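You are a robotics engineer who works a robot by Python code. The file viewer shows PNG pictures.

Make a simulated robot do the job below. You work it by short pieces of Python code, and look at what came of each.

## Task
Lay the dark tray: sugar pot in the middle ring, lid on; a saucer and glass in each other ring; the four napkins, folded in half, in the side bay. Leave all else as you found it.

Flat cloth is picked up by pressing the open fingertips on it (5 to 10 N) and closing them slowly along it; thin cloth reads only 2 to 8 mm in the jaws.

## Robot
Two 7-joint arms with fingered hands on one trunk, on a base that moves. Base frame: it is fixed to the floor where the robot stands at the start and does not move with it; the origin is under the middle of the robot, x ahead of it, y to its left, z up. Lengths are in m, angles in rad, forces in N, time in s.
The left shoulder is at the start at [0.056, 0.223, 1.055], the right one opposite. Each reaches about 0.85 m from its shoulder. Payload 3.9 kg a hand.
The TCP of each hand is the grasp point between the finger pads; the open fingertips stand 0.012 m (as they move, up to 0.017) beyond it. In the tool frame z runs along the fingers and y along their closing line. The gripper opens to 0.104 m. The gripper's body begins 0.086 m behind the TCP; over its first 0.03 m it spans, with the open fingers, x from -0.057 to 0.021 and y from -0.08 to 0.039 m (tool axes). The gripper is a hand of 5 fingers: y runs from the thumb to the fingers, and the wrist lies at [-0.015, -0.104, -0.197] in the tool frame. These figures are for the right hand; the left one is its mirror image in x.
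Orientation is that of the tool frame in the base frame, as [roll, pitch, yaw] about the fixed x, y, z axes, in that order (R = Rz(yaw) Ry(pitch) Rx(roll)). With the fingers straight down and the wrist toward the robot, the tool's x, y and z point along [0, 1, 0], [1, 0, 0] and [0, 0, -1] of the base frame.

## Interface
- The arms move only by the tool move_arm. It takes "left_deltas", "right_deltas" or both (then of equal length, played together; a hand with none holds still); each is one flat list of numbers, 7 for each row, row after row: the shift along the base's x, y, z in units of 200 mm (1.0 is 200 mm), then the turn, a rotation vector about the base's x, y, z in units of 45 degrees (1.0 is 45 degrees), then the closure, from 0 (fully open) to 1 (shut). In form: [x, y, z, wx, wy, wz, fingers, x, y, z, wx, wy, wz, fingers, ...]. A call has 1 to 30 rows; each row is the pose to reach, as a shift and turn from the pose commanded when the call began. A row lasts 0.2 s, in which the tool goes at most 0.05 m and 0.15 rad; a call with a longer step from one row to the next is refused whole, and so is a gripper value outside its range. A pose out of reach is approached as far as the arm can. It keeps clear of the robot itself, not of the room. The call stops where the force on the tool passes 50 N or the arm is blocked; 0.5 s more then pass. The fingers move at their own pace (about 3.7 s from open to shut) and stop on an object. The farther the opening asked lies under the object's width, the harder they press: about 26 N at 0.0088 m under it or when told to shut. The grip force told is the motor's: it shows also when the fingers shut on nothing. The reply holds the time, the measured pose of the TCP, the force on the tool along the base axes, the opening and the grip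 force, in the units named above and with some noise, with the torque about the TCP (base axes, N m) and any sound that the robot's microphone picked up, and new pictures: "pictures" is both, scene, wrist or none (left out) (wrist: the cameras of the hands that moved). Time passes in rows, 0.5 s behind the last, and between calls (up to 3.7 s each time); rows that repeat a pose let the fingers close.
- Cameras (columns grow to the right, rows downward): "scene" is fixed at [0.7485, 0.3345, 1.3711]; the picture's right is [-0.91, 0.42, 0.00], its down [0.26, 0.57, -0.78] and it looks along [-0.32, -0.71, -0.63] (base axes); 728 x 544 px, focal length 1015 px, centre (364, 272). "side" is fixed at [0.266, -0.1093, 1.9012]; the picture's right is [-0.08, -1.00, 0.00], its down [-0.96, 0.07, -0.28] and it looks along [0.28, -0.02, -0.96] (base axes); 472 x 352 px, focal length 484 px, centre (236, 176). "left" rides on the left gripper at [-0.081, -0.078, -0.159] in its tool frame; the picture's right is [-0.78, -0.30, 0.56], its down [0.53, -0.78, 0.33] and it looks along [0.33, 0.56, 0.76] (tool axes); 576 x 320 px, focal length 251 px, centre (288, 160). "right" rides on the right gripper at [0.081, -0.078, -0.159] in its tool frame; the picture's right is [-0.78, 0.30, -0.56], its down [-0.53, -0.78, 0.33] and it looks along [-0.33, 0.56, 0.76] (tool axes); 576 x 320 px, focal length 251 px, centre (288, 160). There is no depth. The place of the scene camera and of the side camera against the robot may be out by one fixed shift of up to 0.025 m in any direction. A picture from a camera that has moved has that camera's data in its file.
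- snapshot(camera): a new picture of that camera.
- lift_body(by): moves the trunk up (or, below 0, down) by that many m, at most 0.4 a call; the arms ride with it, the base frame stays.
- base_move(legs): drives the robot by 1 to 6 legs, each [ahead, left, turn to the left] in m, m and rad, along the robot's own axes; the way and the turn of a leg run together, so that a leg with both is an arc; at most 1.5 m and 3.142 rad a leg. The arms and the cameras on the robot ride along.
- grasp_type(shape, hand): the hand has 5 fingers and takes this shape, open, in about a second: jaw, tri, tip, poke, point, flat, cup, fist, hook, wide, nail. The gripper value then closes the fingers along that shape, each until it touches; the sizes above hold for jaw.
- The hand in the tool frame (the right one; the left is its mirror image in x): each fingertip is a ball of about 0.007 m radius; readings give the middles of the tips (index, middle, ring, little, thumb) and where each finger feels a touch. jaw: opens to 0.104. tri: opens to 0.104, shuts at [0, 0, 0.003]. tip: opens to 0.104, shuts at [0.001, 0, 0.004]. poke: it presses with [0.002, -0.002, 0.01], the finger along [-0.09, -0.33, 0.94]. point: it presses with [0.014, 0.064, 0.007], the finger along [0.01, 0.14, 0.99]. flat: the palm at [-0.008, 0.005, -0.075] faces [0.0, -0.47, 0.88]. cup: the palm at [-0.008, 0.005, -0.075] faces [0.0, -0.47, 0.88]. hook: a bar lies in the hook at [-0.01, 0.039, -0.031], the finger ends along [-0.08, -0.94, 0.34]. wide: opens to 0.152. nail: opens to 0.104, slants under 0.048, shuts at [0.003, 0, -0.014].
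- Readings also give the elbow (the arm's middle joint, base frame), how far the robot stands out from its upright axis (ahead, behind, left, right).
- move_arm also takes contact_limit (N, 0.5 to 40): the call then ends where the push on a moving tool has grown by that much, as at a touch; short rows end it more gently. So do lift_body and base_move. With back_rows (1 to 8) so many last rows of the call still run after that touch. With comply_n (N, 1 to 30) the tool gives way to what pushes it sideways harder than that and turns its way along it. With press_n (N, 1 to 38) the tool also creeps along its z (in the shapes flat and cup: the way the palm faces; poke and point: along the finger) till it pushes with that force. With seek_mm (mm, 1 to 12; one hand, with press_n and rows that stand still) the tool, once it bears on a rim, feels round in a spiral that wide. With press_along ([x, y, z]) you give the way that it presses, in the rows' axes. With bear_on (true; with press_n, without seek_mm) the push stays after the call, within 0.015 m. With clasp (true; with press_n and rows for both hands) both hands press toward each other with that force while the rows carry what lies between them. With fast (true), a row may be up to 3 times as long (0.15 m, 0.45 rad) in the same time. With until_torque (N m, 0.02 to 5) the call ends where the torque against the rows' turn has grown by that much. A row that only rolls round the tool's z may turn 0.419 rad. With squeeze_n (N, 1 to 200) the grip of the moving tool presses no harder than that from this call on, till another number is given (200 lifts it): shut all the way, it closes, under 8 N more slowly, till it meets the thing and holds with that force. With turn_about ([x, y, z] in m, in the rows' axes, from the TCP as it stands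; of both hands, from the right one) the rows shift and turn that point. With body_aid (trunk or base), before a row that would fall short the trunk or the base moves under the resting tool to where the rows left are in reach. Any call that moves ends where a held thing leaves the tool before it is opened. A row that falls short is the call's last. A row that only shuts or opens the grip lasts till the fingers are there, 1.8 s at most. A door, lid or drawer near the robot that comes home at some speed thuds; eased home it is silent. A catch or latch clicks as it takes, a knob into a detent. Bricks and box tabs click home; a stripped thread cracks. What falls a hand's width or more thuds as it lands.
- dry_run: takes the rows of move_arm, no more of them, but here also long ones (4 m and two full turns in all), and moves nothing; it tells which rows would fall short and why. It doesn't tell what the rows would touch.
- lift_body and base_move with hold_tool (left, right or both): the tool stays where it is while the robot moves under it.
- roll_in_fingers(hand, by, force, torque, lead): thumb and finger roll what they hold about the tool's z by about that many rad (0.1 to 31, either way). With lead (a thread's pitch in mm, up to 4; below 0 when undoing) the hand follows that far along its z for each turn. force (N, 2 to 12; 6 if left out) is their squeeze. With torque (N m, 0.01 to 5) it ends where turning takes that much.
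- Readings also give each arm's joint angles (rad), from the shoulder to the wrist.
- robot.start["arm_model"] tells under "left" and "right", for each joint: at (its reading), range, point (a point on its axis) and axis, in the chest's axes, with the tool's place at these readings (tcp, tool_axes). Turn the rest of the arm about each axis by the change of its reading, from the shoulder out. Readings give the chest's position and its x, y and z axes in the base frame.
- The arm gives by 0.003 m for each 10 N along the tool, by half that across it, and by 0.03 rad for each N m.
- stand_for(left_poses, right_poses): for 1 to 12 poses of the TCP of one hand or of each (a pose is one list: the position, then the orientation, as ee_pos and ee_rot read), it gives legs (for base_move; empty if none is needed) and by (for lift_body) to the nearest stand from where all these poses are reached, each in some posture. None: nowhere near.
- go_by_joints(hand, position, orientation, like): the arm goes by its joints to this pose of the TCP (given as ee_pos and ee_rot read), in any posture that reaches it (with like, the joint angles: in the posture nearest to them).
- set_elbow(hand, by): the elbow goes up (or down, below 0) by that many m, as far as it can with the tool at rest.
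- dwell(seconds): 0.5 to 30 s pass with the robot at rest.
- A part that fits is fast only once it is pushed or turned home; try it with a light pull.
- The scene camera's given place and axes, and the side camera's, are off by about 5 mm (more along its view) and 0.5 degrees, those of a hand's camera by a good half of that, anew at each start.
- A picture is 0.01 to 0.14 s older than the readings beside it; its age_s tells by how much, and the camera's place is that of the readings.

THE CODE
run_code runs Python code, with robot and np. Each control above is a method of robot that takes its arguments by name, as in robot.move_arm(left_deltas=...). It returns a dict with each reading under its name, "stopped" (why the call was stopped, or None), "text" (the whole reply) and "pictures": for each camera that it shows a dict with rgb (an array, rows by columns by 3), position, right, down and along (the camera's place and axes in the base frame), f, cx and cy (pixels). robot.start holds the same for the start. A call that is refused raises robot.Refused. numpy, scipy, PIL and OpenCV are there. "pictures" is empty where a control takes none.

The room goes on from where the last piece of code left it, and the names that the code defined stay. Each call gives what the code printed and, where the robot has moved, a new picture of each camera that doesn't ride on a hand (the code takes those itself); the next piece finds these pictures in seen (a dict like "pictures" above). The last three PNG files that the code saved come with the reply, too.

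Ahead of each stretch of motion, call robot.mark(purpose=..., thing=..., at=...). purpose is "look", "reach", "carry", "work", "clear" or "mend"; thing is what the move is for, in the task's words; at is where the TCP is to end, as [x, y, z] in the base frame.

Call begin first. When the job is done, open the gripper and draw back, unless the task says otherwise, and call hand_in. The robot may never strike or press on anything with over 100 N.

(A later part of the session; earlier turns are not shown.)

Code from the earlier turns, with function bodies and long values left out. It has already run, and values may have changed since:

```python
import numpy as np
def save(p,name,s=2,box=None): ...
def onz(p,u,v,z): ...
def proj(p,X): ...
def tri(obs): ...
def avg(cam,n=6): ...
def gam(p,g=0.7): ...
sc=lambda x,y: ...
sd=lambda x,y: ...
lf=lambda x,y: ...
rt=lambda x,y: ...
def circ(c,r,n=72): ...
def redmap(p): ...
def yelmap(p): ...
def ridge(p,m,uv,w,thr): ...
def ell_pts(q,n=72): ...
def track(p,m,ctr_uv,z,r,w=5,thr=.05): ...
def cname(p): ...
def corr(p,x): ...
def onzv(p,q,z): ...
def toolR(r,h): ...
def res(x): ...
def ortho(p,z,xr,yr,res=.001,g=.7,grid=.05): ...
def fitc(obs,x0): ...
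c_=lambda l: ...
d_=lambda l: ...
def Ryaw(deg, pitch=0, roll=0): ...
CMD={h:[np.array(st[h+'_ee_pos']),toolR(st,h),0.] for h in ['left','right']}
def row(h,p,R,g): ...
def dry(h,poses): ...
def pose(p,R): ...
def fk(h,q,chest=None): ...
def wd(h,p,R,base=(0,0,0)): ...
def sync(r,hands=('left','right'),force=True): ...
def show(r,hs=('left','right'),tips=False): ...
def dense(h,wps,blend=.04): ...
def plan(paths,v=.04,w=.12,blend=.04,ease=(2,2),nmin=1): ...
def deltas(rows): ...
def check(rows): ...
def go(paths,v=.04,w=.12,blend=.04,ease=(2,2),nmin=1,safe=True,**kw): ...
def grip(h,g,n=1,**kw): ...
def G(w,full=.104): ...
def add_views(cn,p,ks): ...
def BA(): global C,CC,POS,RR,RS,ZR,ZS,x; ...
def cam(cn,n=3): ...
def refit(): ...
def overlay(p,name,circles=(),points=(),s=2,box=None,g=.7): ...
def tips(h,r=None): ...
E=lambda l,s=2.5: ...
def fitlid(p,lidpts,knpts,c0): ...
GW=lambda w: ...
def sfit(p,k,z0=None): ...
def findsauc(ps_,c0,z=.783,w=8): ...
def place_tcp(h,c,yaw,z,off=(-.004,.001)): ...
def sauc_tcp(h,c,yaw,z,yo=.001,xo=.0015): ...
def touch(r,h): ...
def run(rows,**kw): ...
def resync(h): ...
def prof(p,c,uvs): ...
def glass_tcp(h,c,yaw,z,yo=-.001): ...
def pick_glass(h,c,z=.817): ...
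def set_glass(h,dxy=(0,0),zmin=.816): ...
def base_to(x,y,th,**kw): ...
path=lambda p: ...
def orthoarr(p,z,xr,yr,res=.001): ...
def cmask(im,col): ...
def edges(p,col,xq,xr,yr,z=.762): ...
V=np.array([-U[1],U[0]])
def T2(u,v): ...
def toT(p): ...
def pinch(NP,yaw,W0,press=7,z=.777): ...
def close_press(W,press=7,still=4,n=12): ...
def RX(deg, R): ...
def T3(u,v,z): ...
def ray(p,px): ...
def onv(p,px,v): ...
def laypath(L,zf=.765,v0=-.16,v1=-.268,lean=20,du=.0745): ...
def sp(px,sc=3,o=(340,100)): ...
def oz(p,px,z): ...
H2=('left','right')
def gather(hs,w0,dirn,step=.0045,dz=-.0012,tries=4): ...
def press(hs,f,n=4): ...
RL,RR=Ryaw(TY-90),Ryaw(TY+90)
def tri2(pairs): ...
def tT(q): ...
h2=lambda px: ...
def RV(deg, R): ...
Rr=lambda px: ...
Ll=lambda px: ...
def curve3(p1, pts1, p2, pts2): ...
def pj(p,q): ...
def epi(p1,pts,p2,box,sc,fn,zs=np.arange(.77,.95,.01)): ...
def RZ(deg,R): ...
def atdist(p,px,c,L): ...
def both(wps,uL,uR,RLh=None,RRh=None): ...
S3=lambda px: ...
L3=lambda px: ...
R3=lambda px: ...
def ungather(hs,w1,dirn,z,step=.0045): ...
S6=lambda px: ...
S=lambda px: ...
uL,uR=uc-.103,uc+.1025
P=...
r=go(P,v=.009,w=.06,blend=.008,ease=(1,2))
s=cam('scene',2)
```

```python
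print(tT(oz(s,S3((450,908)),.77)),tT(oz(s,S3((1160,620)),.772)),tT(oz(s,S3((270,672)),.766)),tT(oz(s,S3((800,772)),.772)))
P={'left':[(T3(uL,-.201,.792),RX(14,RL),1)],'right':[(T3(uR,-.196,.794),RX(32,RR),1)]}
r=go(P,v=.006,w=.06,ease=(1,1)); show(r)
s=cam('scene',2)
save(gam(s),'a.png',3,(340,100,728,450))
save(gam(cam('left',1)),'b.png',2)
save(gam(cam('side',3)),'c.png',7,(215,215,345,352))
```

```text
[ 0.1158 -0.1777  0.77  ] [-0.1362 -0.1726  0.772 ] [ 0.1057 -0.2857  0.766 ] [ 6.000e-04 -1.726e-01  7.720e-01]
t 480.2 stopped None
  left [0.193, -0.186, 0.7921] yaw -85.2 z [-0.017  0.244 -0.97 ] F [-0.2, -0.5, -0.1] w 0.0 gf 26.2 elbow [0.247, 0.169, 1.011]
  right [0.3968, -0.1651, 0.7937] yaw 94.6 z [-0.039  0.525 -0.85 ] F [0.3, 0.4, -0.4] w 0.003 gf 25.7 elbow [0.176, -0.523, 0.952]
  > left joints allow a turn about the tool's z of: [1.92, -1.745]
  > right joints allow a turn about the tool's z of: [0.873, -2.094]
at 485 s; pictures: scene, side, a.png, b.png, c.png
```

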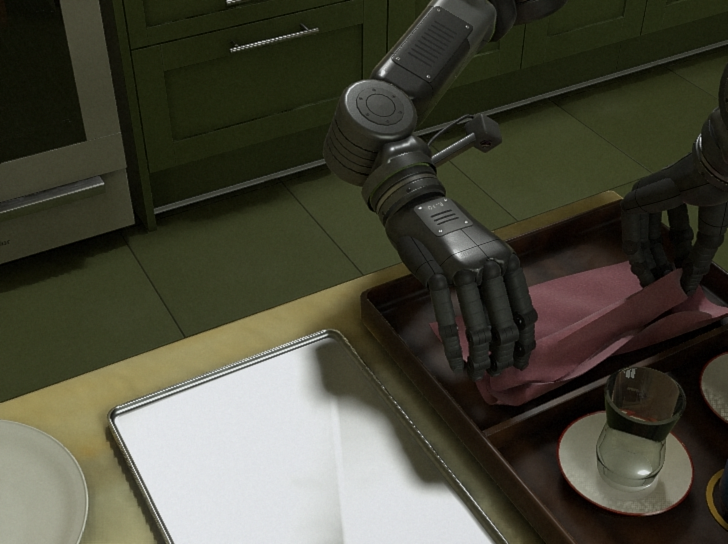

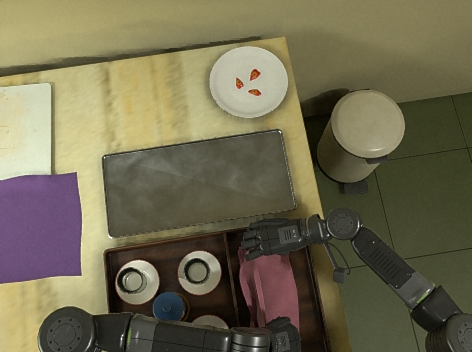

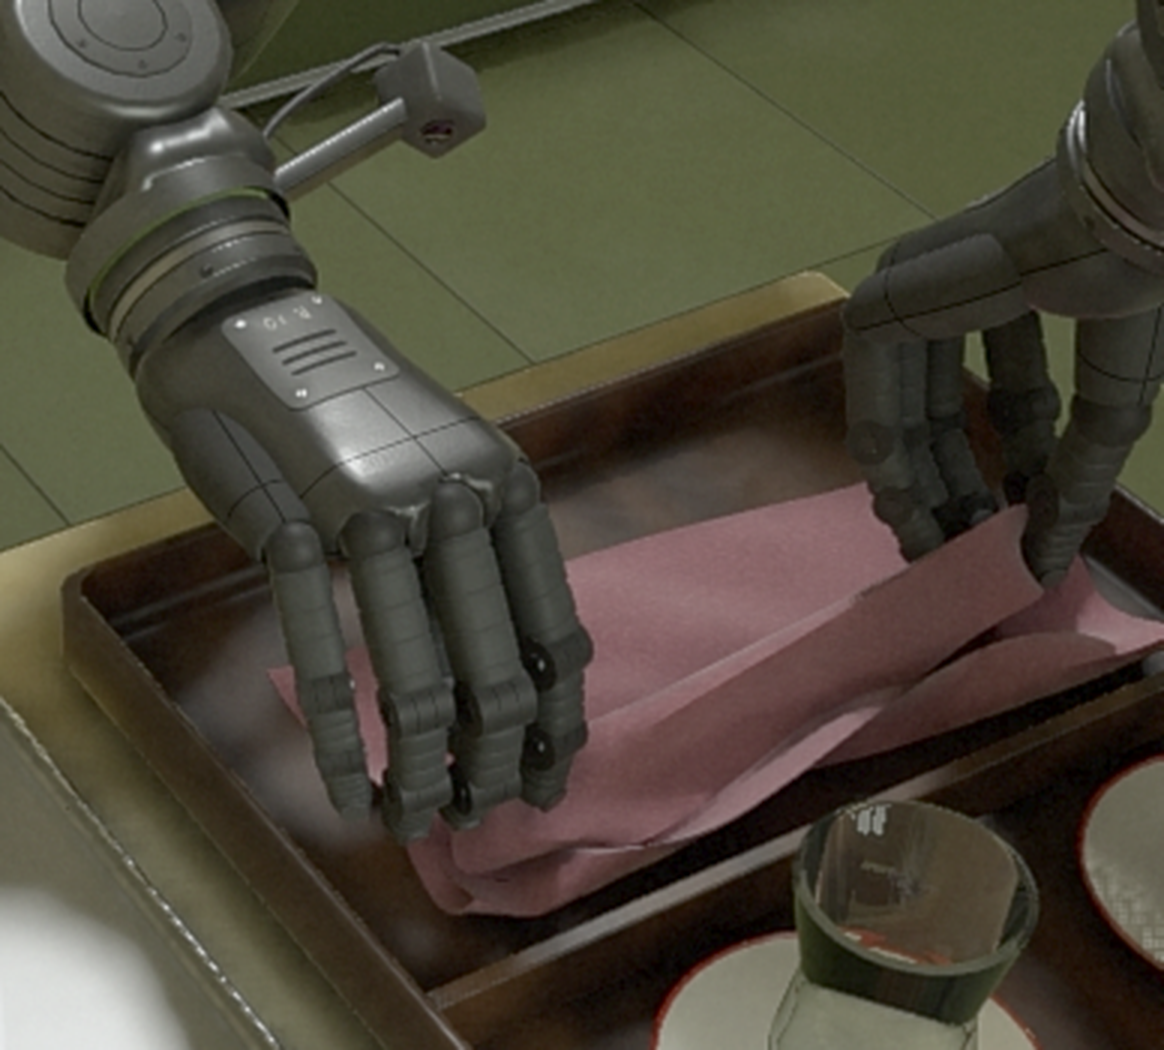

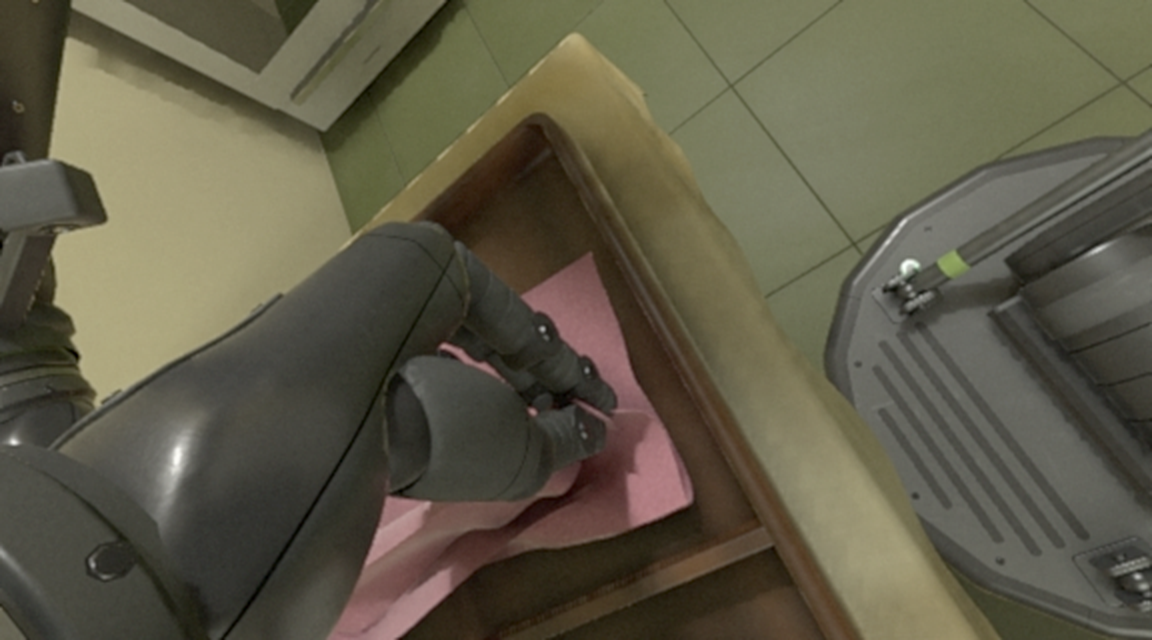

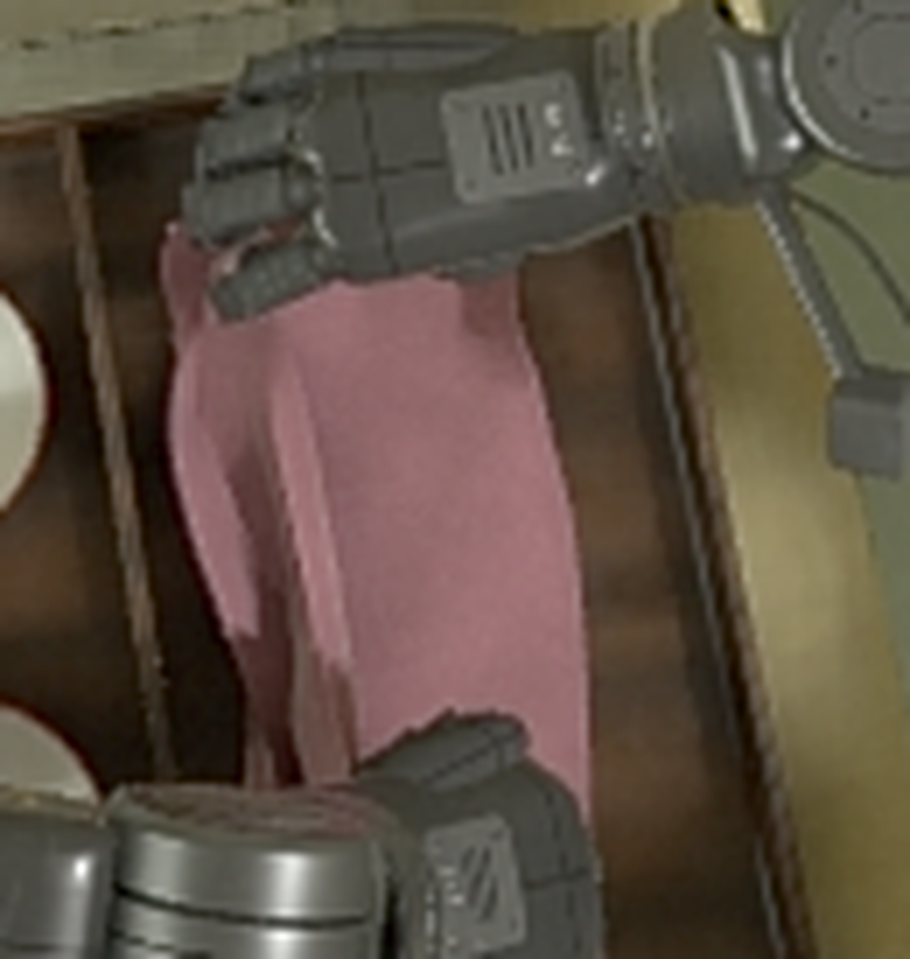

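```python
robot.mark(purpose='work',thing='pink napkin',at=T3(uR,-.222,.793).tolist())
P={'left':[(T3(uL,-.208,.799),RX(10,RL),1),(T3(uL,-.219,.792),RX(6,RL),1)],'right':[(T3(uR,-.21,.802),RX(22,RR),1),(T3(uR,-.223,.793),RX(10,RR),1)]}
r=go(P,v=.008,w=.08,blend=.008,ease=(1,1)); show(r)
save(gam(cam('scene',1)),'a.png',3,(340,100,728,450))
r=run({h:[(CMD[h][0],CMD[h][1],G(.02))] for h in H2}); show(r)
save(gam(cam('scene',1)),'b.png',3,(340,100,728,450))
save(gam(cam('left',1)),'c.png',2)
```

```text
t 487.8 stopped None
  left [0.1945, -0.2045, 0.7923] yaw -85.3 z [-0.007  0.106 -0.994] F [1.3, 0.2, -0.7] w 0.0 gf 25.6 elbow [0.243, 0.18, 0.994]
  right [0.3992, -0.1924, 0.7928] yaw 94.4 z [-0.013  0.171 -0.985] F [-1.6, 0.4, -0.4] w 0.0027 gf 25.7 elbow [0.194, -0.523, 1.0039]
  > left joints allow a turn about the tool's z of: [1.92, -1.745]
  > right joints allow a turn about the tool's z of: [0.698, -2.269]
t 490.8 stopped None
  left [0.1939, -0.2045, 0.7924] yaw -85.3 z [-0.007  0.106 -0.994] F [-0.4, 0.0, -0.7] w 0.022 gf 0.0 elbow [0.243, 0.181, 0.994]
  right [0.3996, -0.1924, 0.793] yaw 94.5 z [-0.011  0.173 -0.985] F [0.0, 0.4, -0.6] w 0.0201 gf 0.1 elbow [0.194, -0.523, 1.0039]
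  > left_mean force: [0.25, 0.02, -0.7]
  > right_mean force: [-0.53, 0.41, -0.44]
  > left joints allow a turn about the tool's z of: [1.92, -1.745]
  > right joints allow a turn about the tool's z of: [0.698, -2.269]
at 491 s; pictures: scene, side, a.png, b.png, c.png
```

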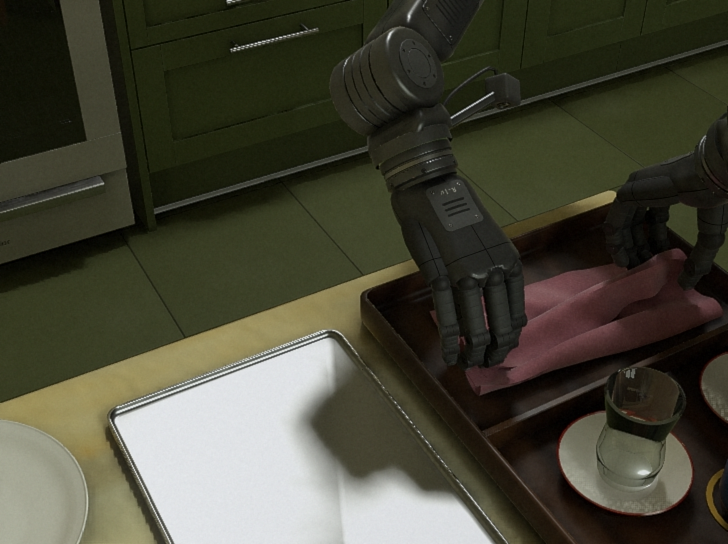

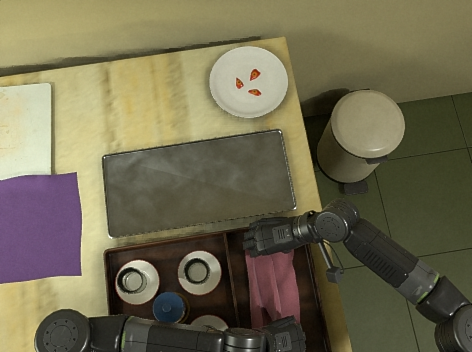

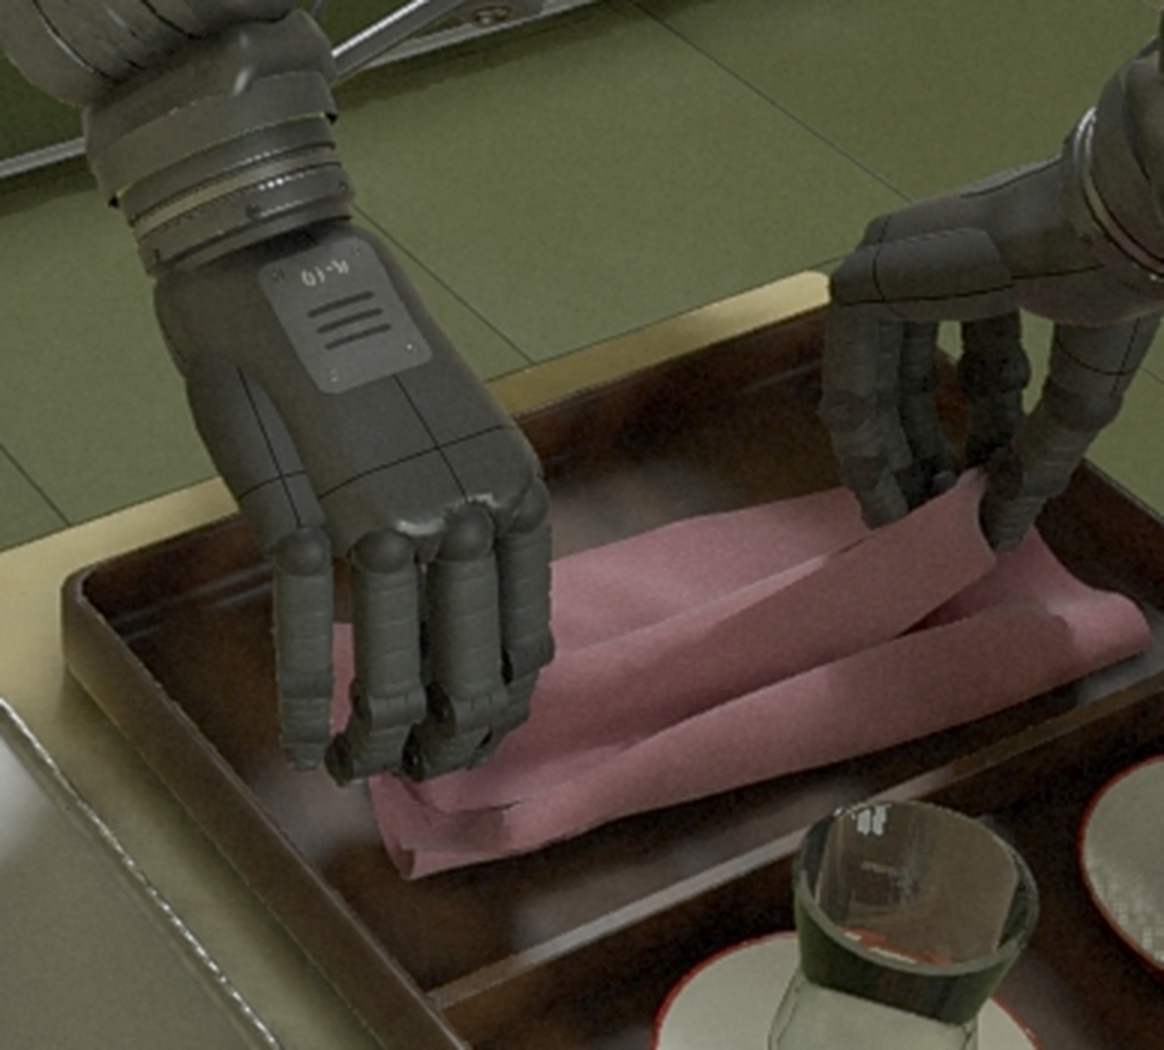

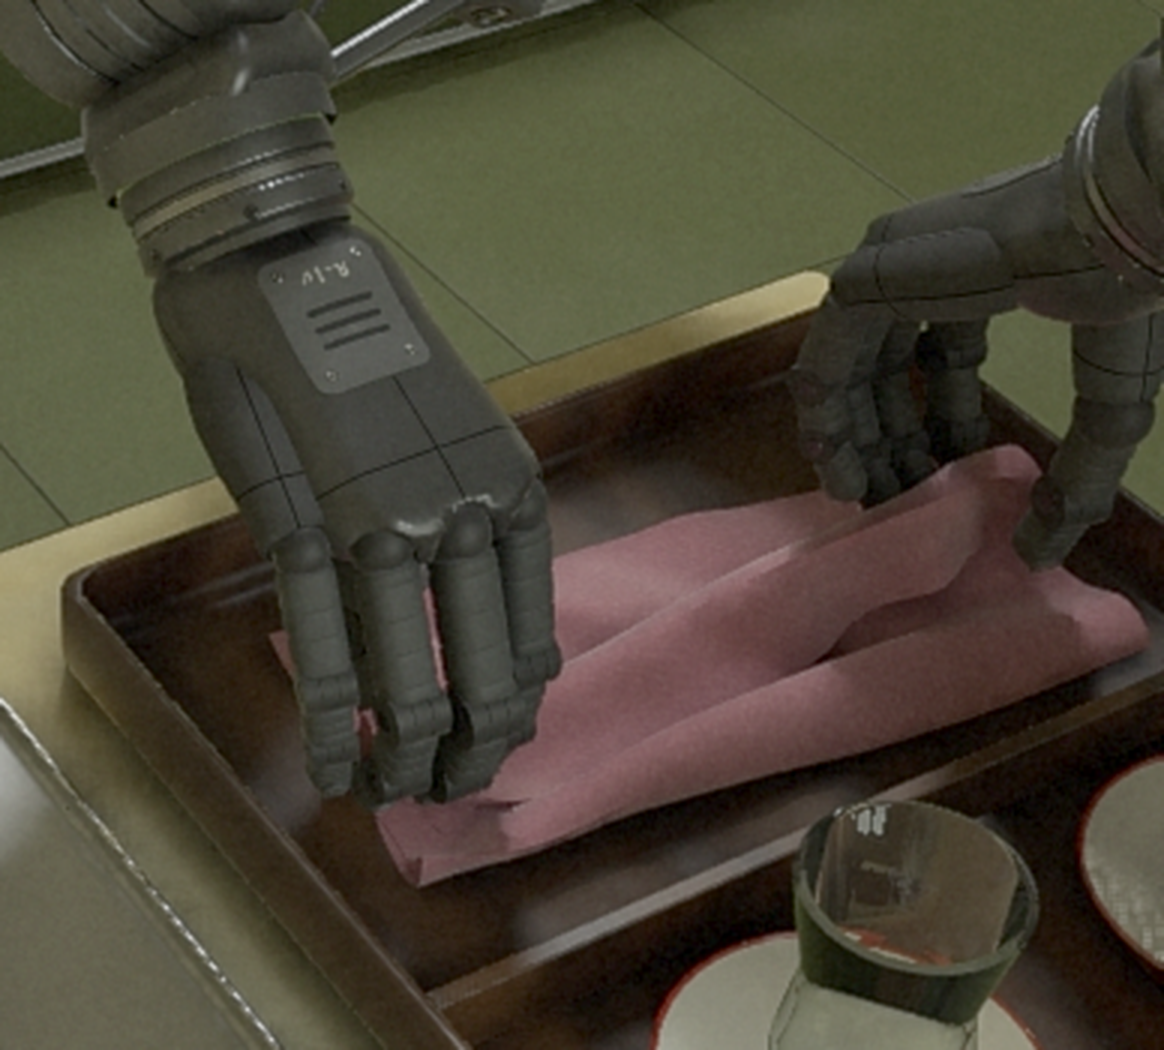

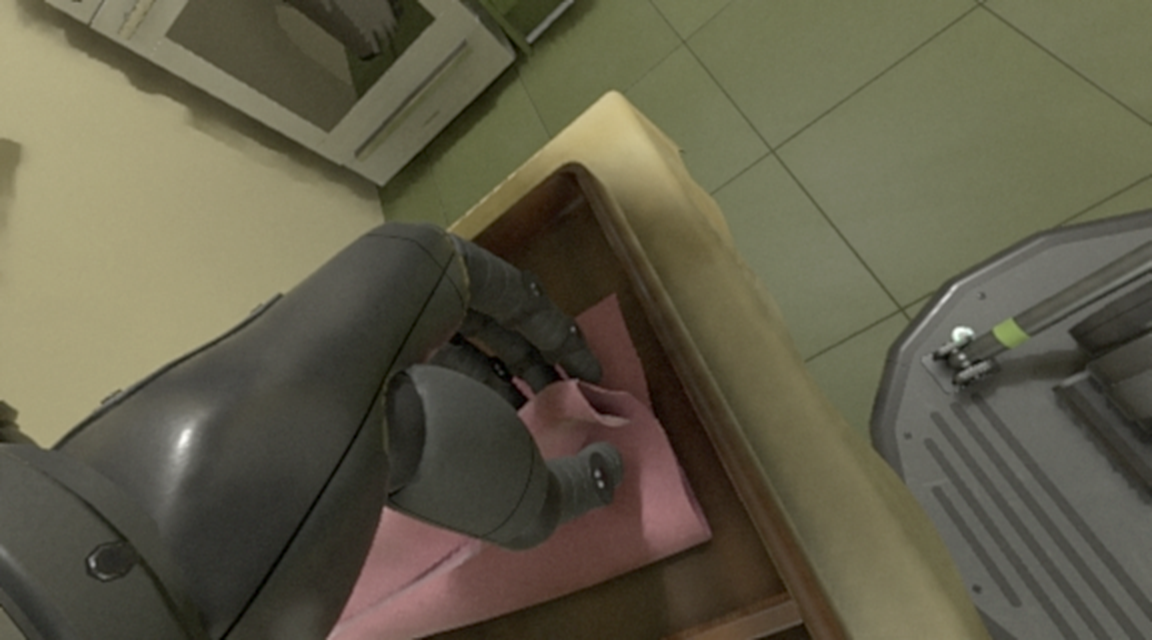

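```python
P={'left':[(T3(uL+.003,-.245,.789),RX(2,RL),G(.02)),(T3(uL+.003,-.272,.788),RX(0,RL),G(.02)),(T3(uL+.003,-.292,.805),RL,G(.02)),(T3(uL+.003,-.29,.86),RL,G(.03))],
   'right':[(T3(uR-.006,-.248,.79),RX(3,RR),G(.02)),(T3(uR-.01,-.274,.789),RX(0,RR),G(.02)),(T3(uR-.01,-.294,.806),RR,G(.02)),(T3(uR-.01,-.29,.87),RR,G(.03))]}
robot.mark(purpose='work',thing='pink napkin',at=P['right'][-1][0].tolist())
r=go(P,v=.011,blend=.008,ease=(1,2)); show(r)
s=cam('scene',3)
save(gam(s),'a.png',3,(340,100,728,450))
save(gam(cam('left',1)),'b.png',2)
save(gam(cam('right',1)),'c.png',2)
```

```text
t 494.1 stopped None
  left [0.2027, -0.275, 0.86] yaw -85.4 z [ 0.002  0.006 -1.   ] F [-0.5, -0.2, -0.8] w 0.0308 gf 0.1 elbow [0.25, 0.13, 1.037]
  right [0.3946, -0.2594, 0.87] yaw 94.4 z [ 0.003  0.004 -1.   ] F [-0.2, 0.1, -0.2] w 0.0293 gf 0.2 elbow [0.176, -0.546, 1.05]
  > left joints allow a turn about the tool's z of: [1.396, -1.396]
  > right joints allow a turn about the tool's z of: [3.84, -2.269]
at 494 s; pictures: scene, side, a.png, b.png, c.png
```

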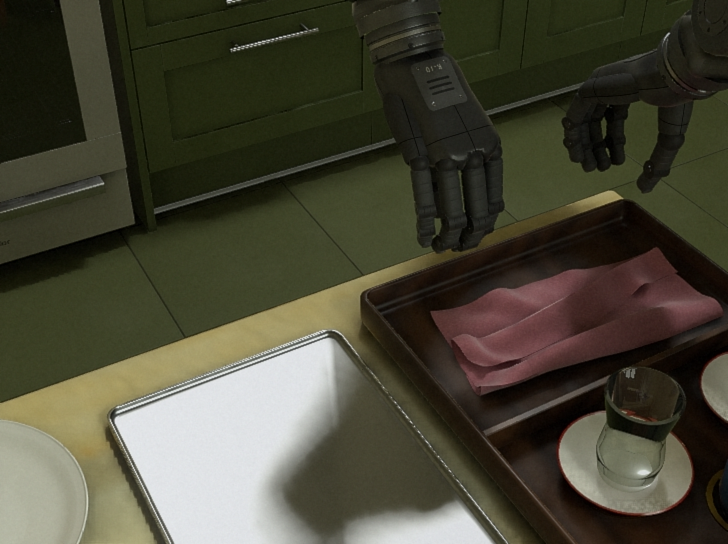

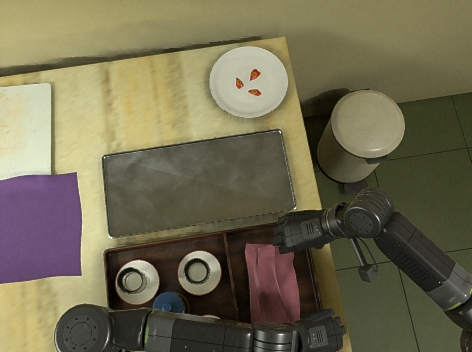

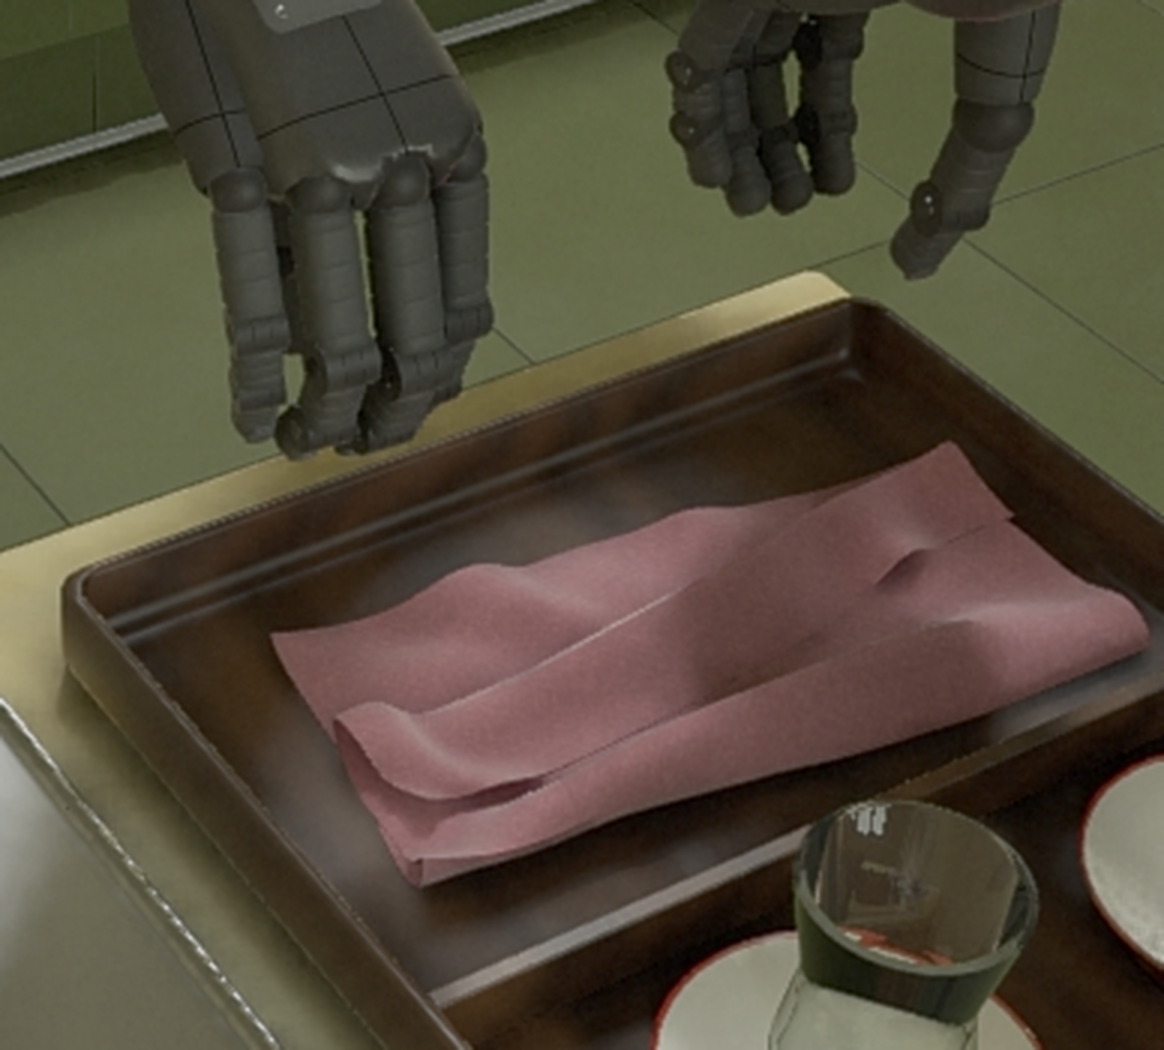

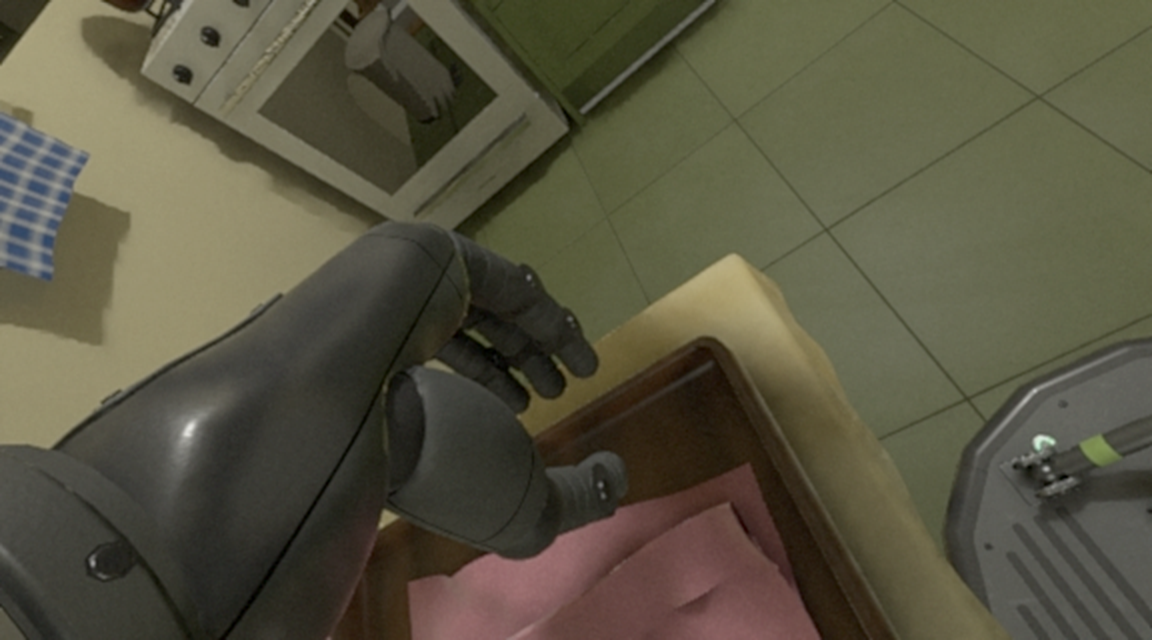

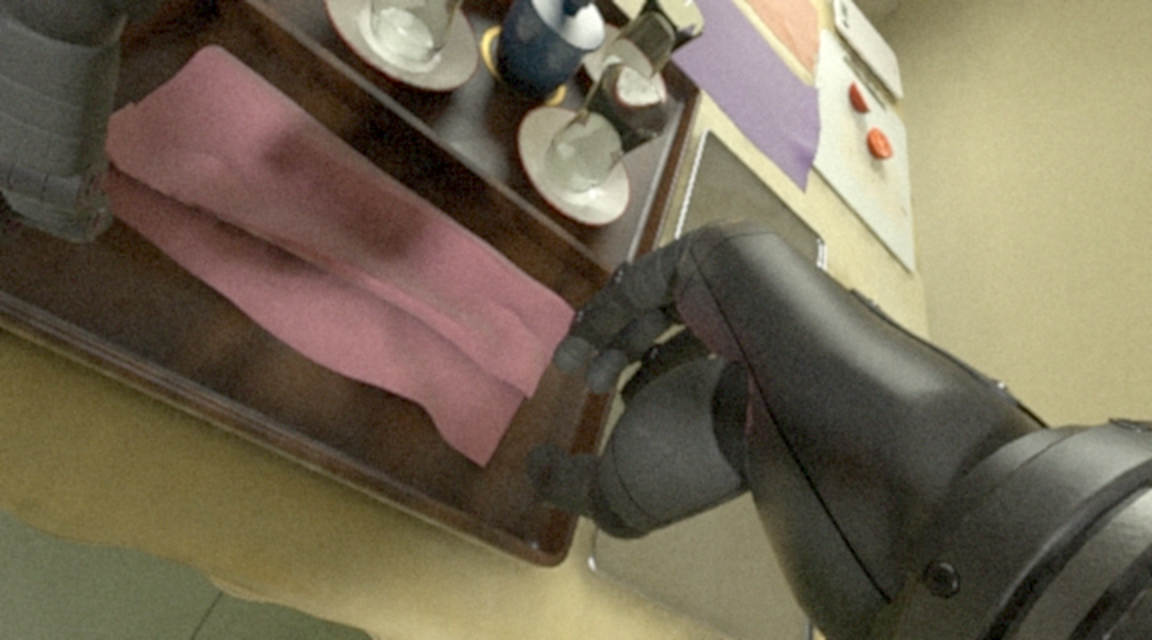

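```python
s=cam('scene',4); pl_=cam('left',3); pr_=cam('right',3)
for n,prs in (('C',[(s,S3((271,634))),(pr_,h2((485,465)))]),('crease far',[(s,S3((334,720))),(pr_,h2((530,397)))]),('fold far',[(s,S3((422,884))),(pr_,h2((575,310)))]),
              ('crease near',[(s,S3((948,442))),(pl_,h2((730,503)))]),('A',[(s,S3((1012,517))),(pl_,h2((778,565)))]),('fold near',[(s,S3((1148,630))),(pr_,h2((212,46)))])):
    q,e=tri2(prs); print(n,tT(q),e)
print('D',tT(oz(pl_,h2((750,464)),.766)))
print('flap edge',[tT(oz(s,S3(x),.773)) for x in ((385,785),(440,800),(530,778),(640,725),(740,680),(820,635),(880,583),(960,538))])
print('crease',[tT(oz(s,S3(x),.78)) for x in ((380,705),(420,715),(540,665),(660,600),(760,540),(860,485))])
save(gam(s),'a.png',5,(415,240,728,405))
ortho(gam(s),.772,(0.12,.48),(-.34,-.04),.0004).save('b.png')
```

```text
C [ 0.0988 -0.2952  0.7705] [0.0008 0.0008]
crease far [ 0.106  -0.25    0.7757] [0.0007 0.0007]
fold far [ 0.1162 -0.1819  0.7754] [0.0052 0.0052]
crease near [-0.1231 -0.2548  0.7881] [0.0006 0.0006]
A [-0.1272 -0.2273  0.7761] [0.0003 0.0003]
fold near [-0.1302 -0.1709  0.7722] [0.0005 0.0005]
D [-0.1343 -0.2697  0.766 ]
flap edge [array([ 0.1068, -0.2234,  0.773 ]), array([ 0.0967, -0.211 ,  0.773 ]), array([ 0.0696, -0.2063,  0.773 ]), array([ 0.0291, -0.2091,  0.773 ]), array([-0.0082, -0.2106,  0.773 ]), array([-0.0416, -0.2151,  0.773 ]), array([-0.0731, -0.2252,  0.773 ]), array([-0.1091, -0.2301,  0.773 ])]
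crease [array([ 0.0944, -0.2456,  0.78  ]), array([ 0.0868, -0.2367,  0.78  ]), array([ 0.0443, -0.2378,  0.78  ]), array([-0.004 , -0.2445,  0.78  ]), array([-0.048 , -0.2525,  0.78  ]), array([-0.0925, -0.259 ,  0.78  ])]
at 494 s; pictures: a.png, b.png
```

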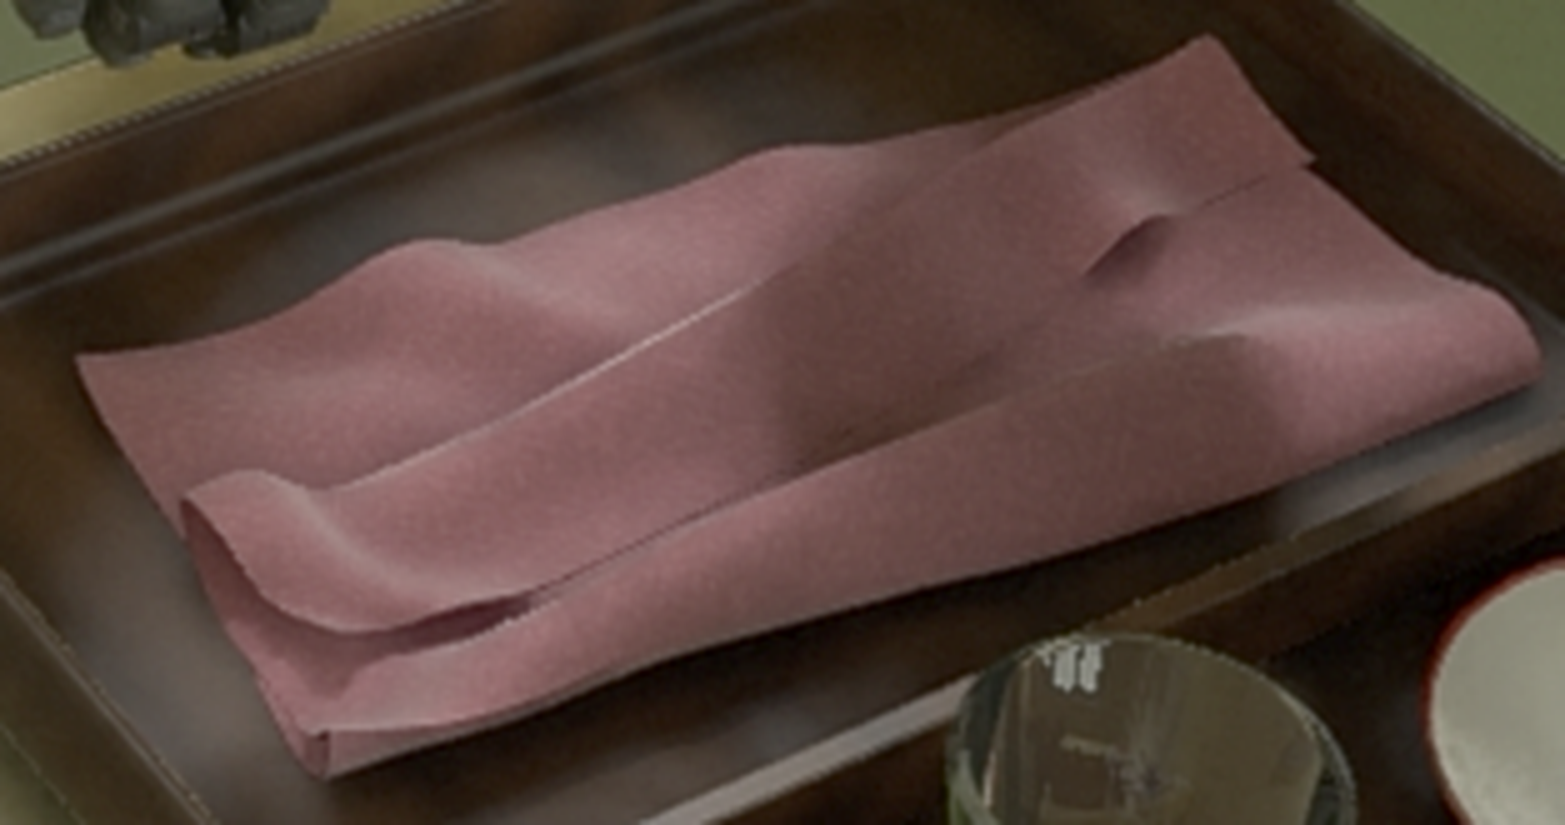

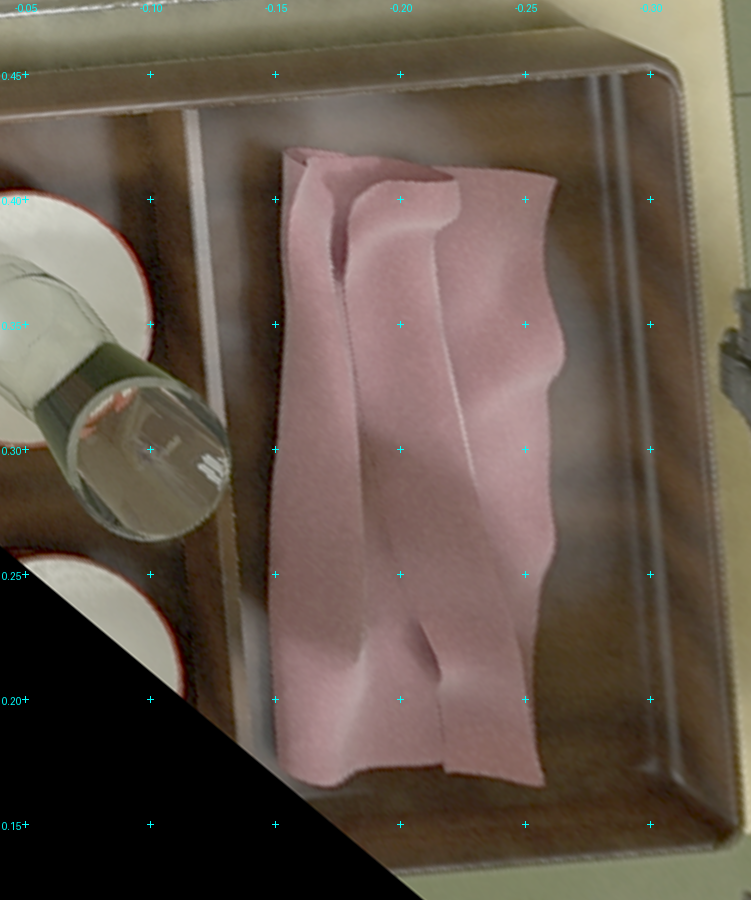

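```python
p=cam('scene',3); save(gam(p),'a.png',3,(340,100,728,450))
p2=cam('side',3); save(gam(p2),'b.png',3)
print(CMD)
```

```text
{'left': [array([ 0.20277249, -0.27469419,  0.86      ]), array([[ 0.99684849,  0.07932904,  0.        ],
       [ 0.07932904, -0.99684849,  0.        ],
       [ 0.        ,  0.        , -1.        ]]), 0.7115384615384615], 'right': [array([ 0.39466582, -0.25942335,  0.87      ]), array([[-0.99684849, -0.07932904,  0.        ],
       [-0.07932904,  0.99684849,  0.        ],
       [-0.        ,  0.        , -1.        ]]), 0.7115384615384615]}
at 494 s; pictures: a.png, b.png
```

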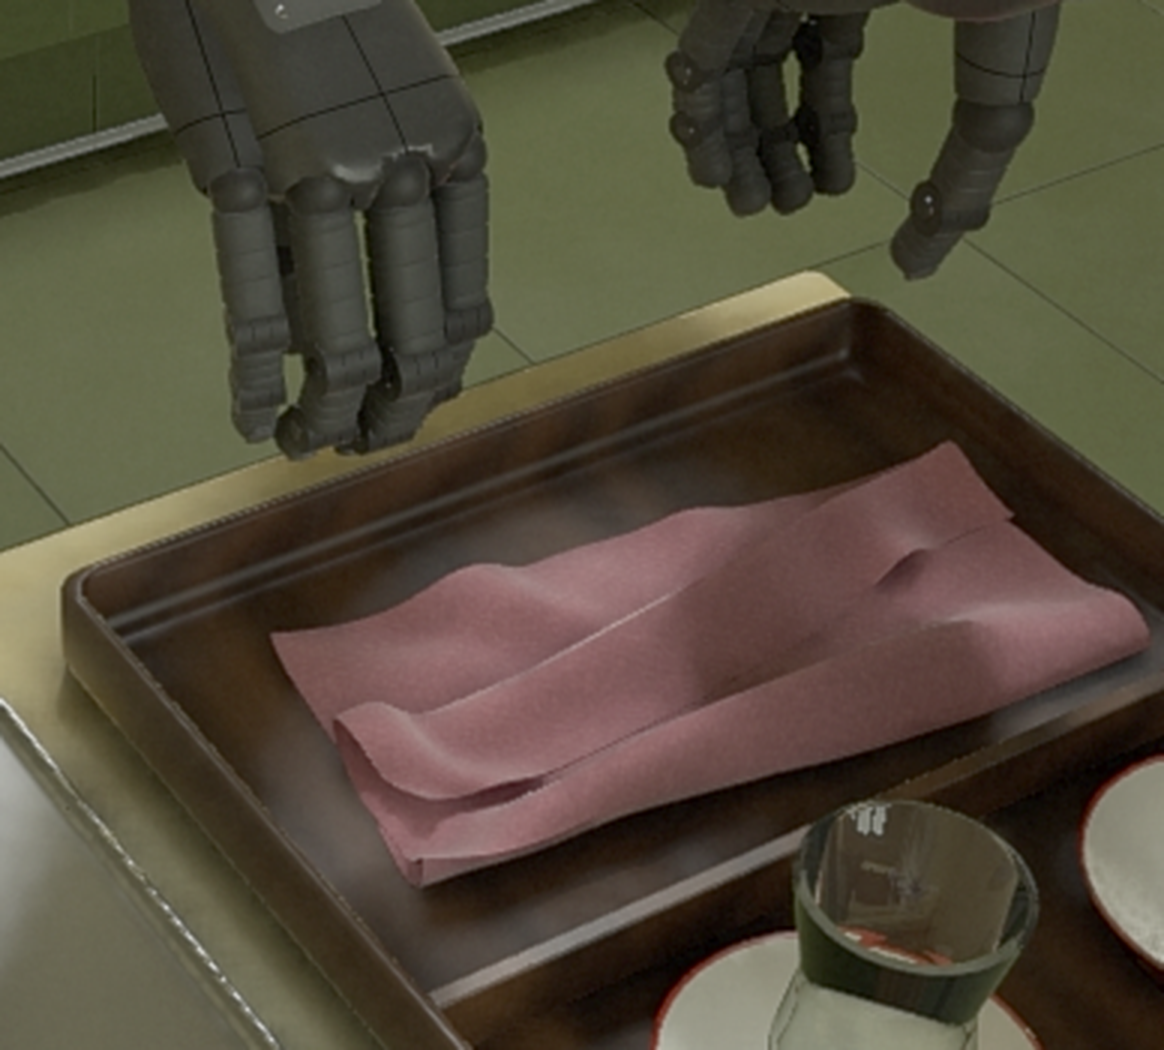

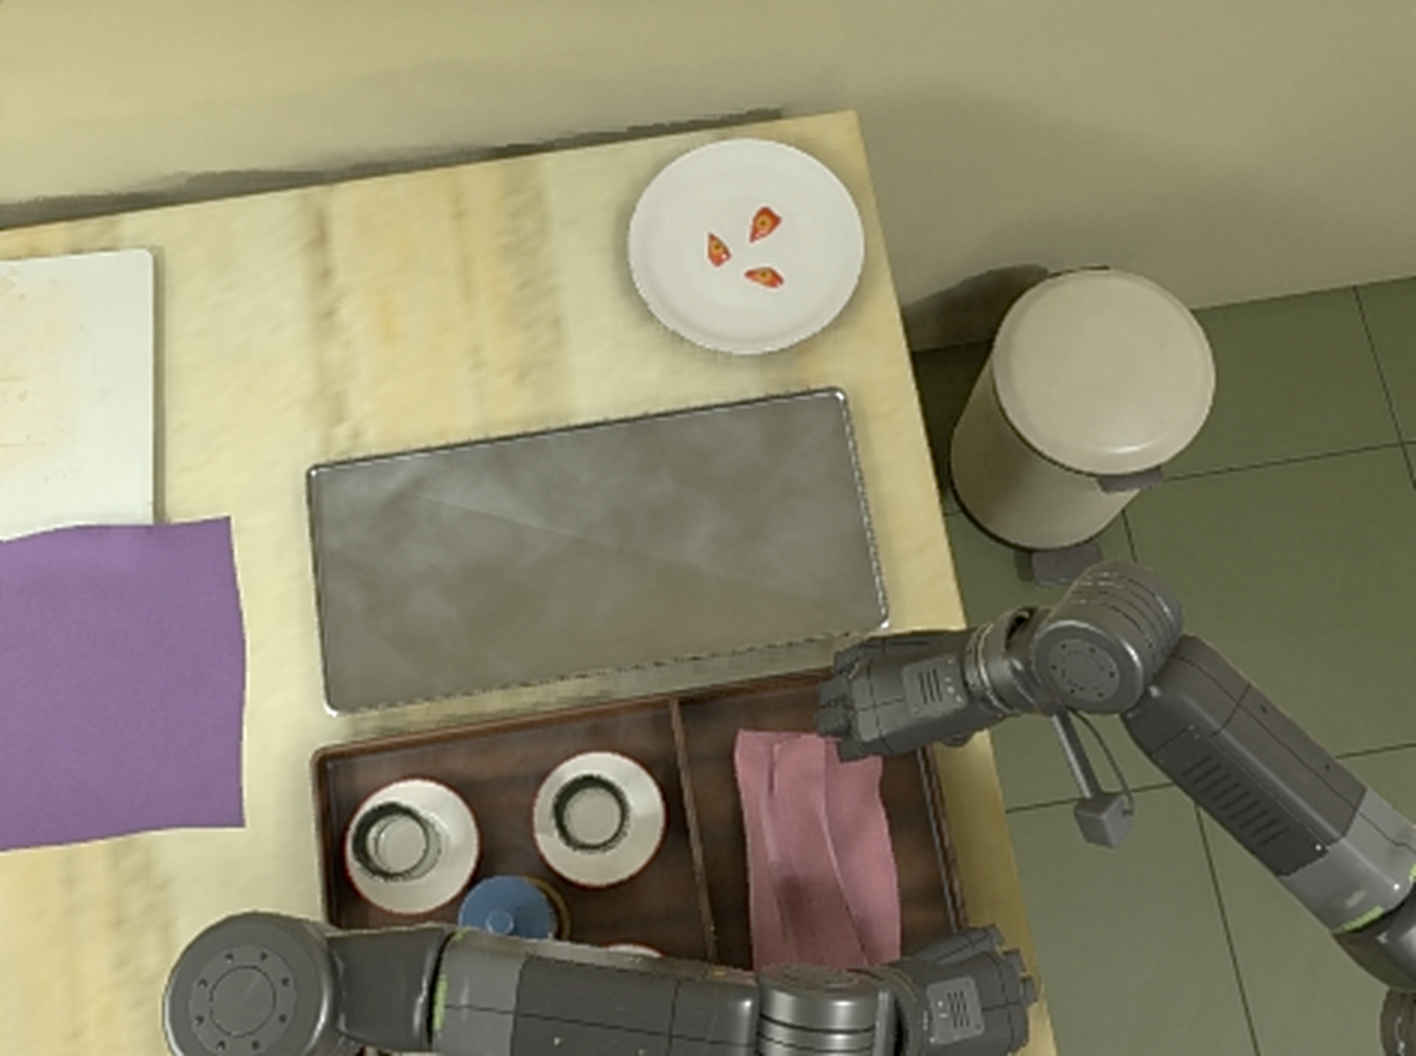

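```python
pl=cam('left',3); pr=cam('right',3)
save(gam(pl),'l.png',2); save(gam(pr),'r.png',2)
```

```text
at 494 s; pictures: l.png, r.png
```

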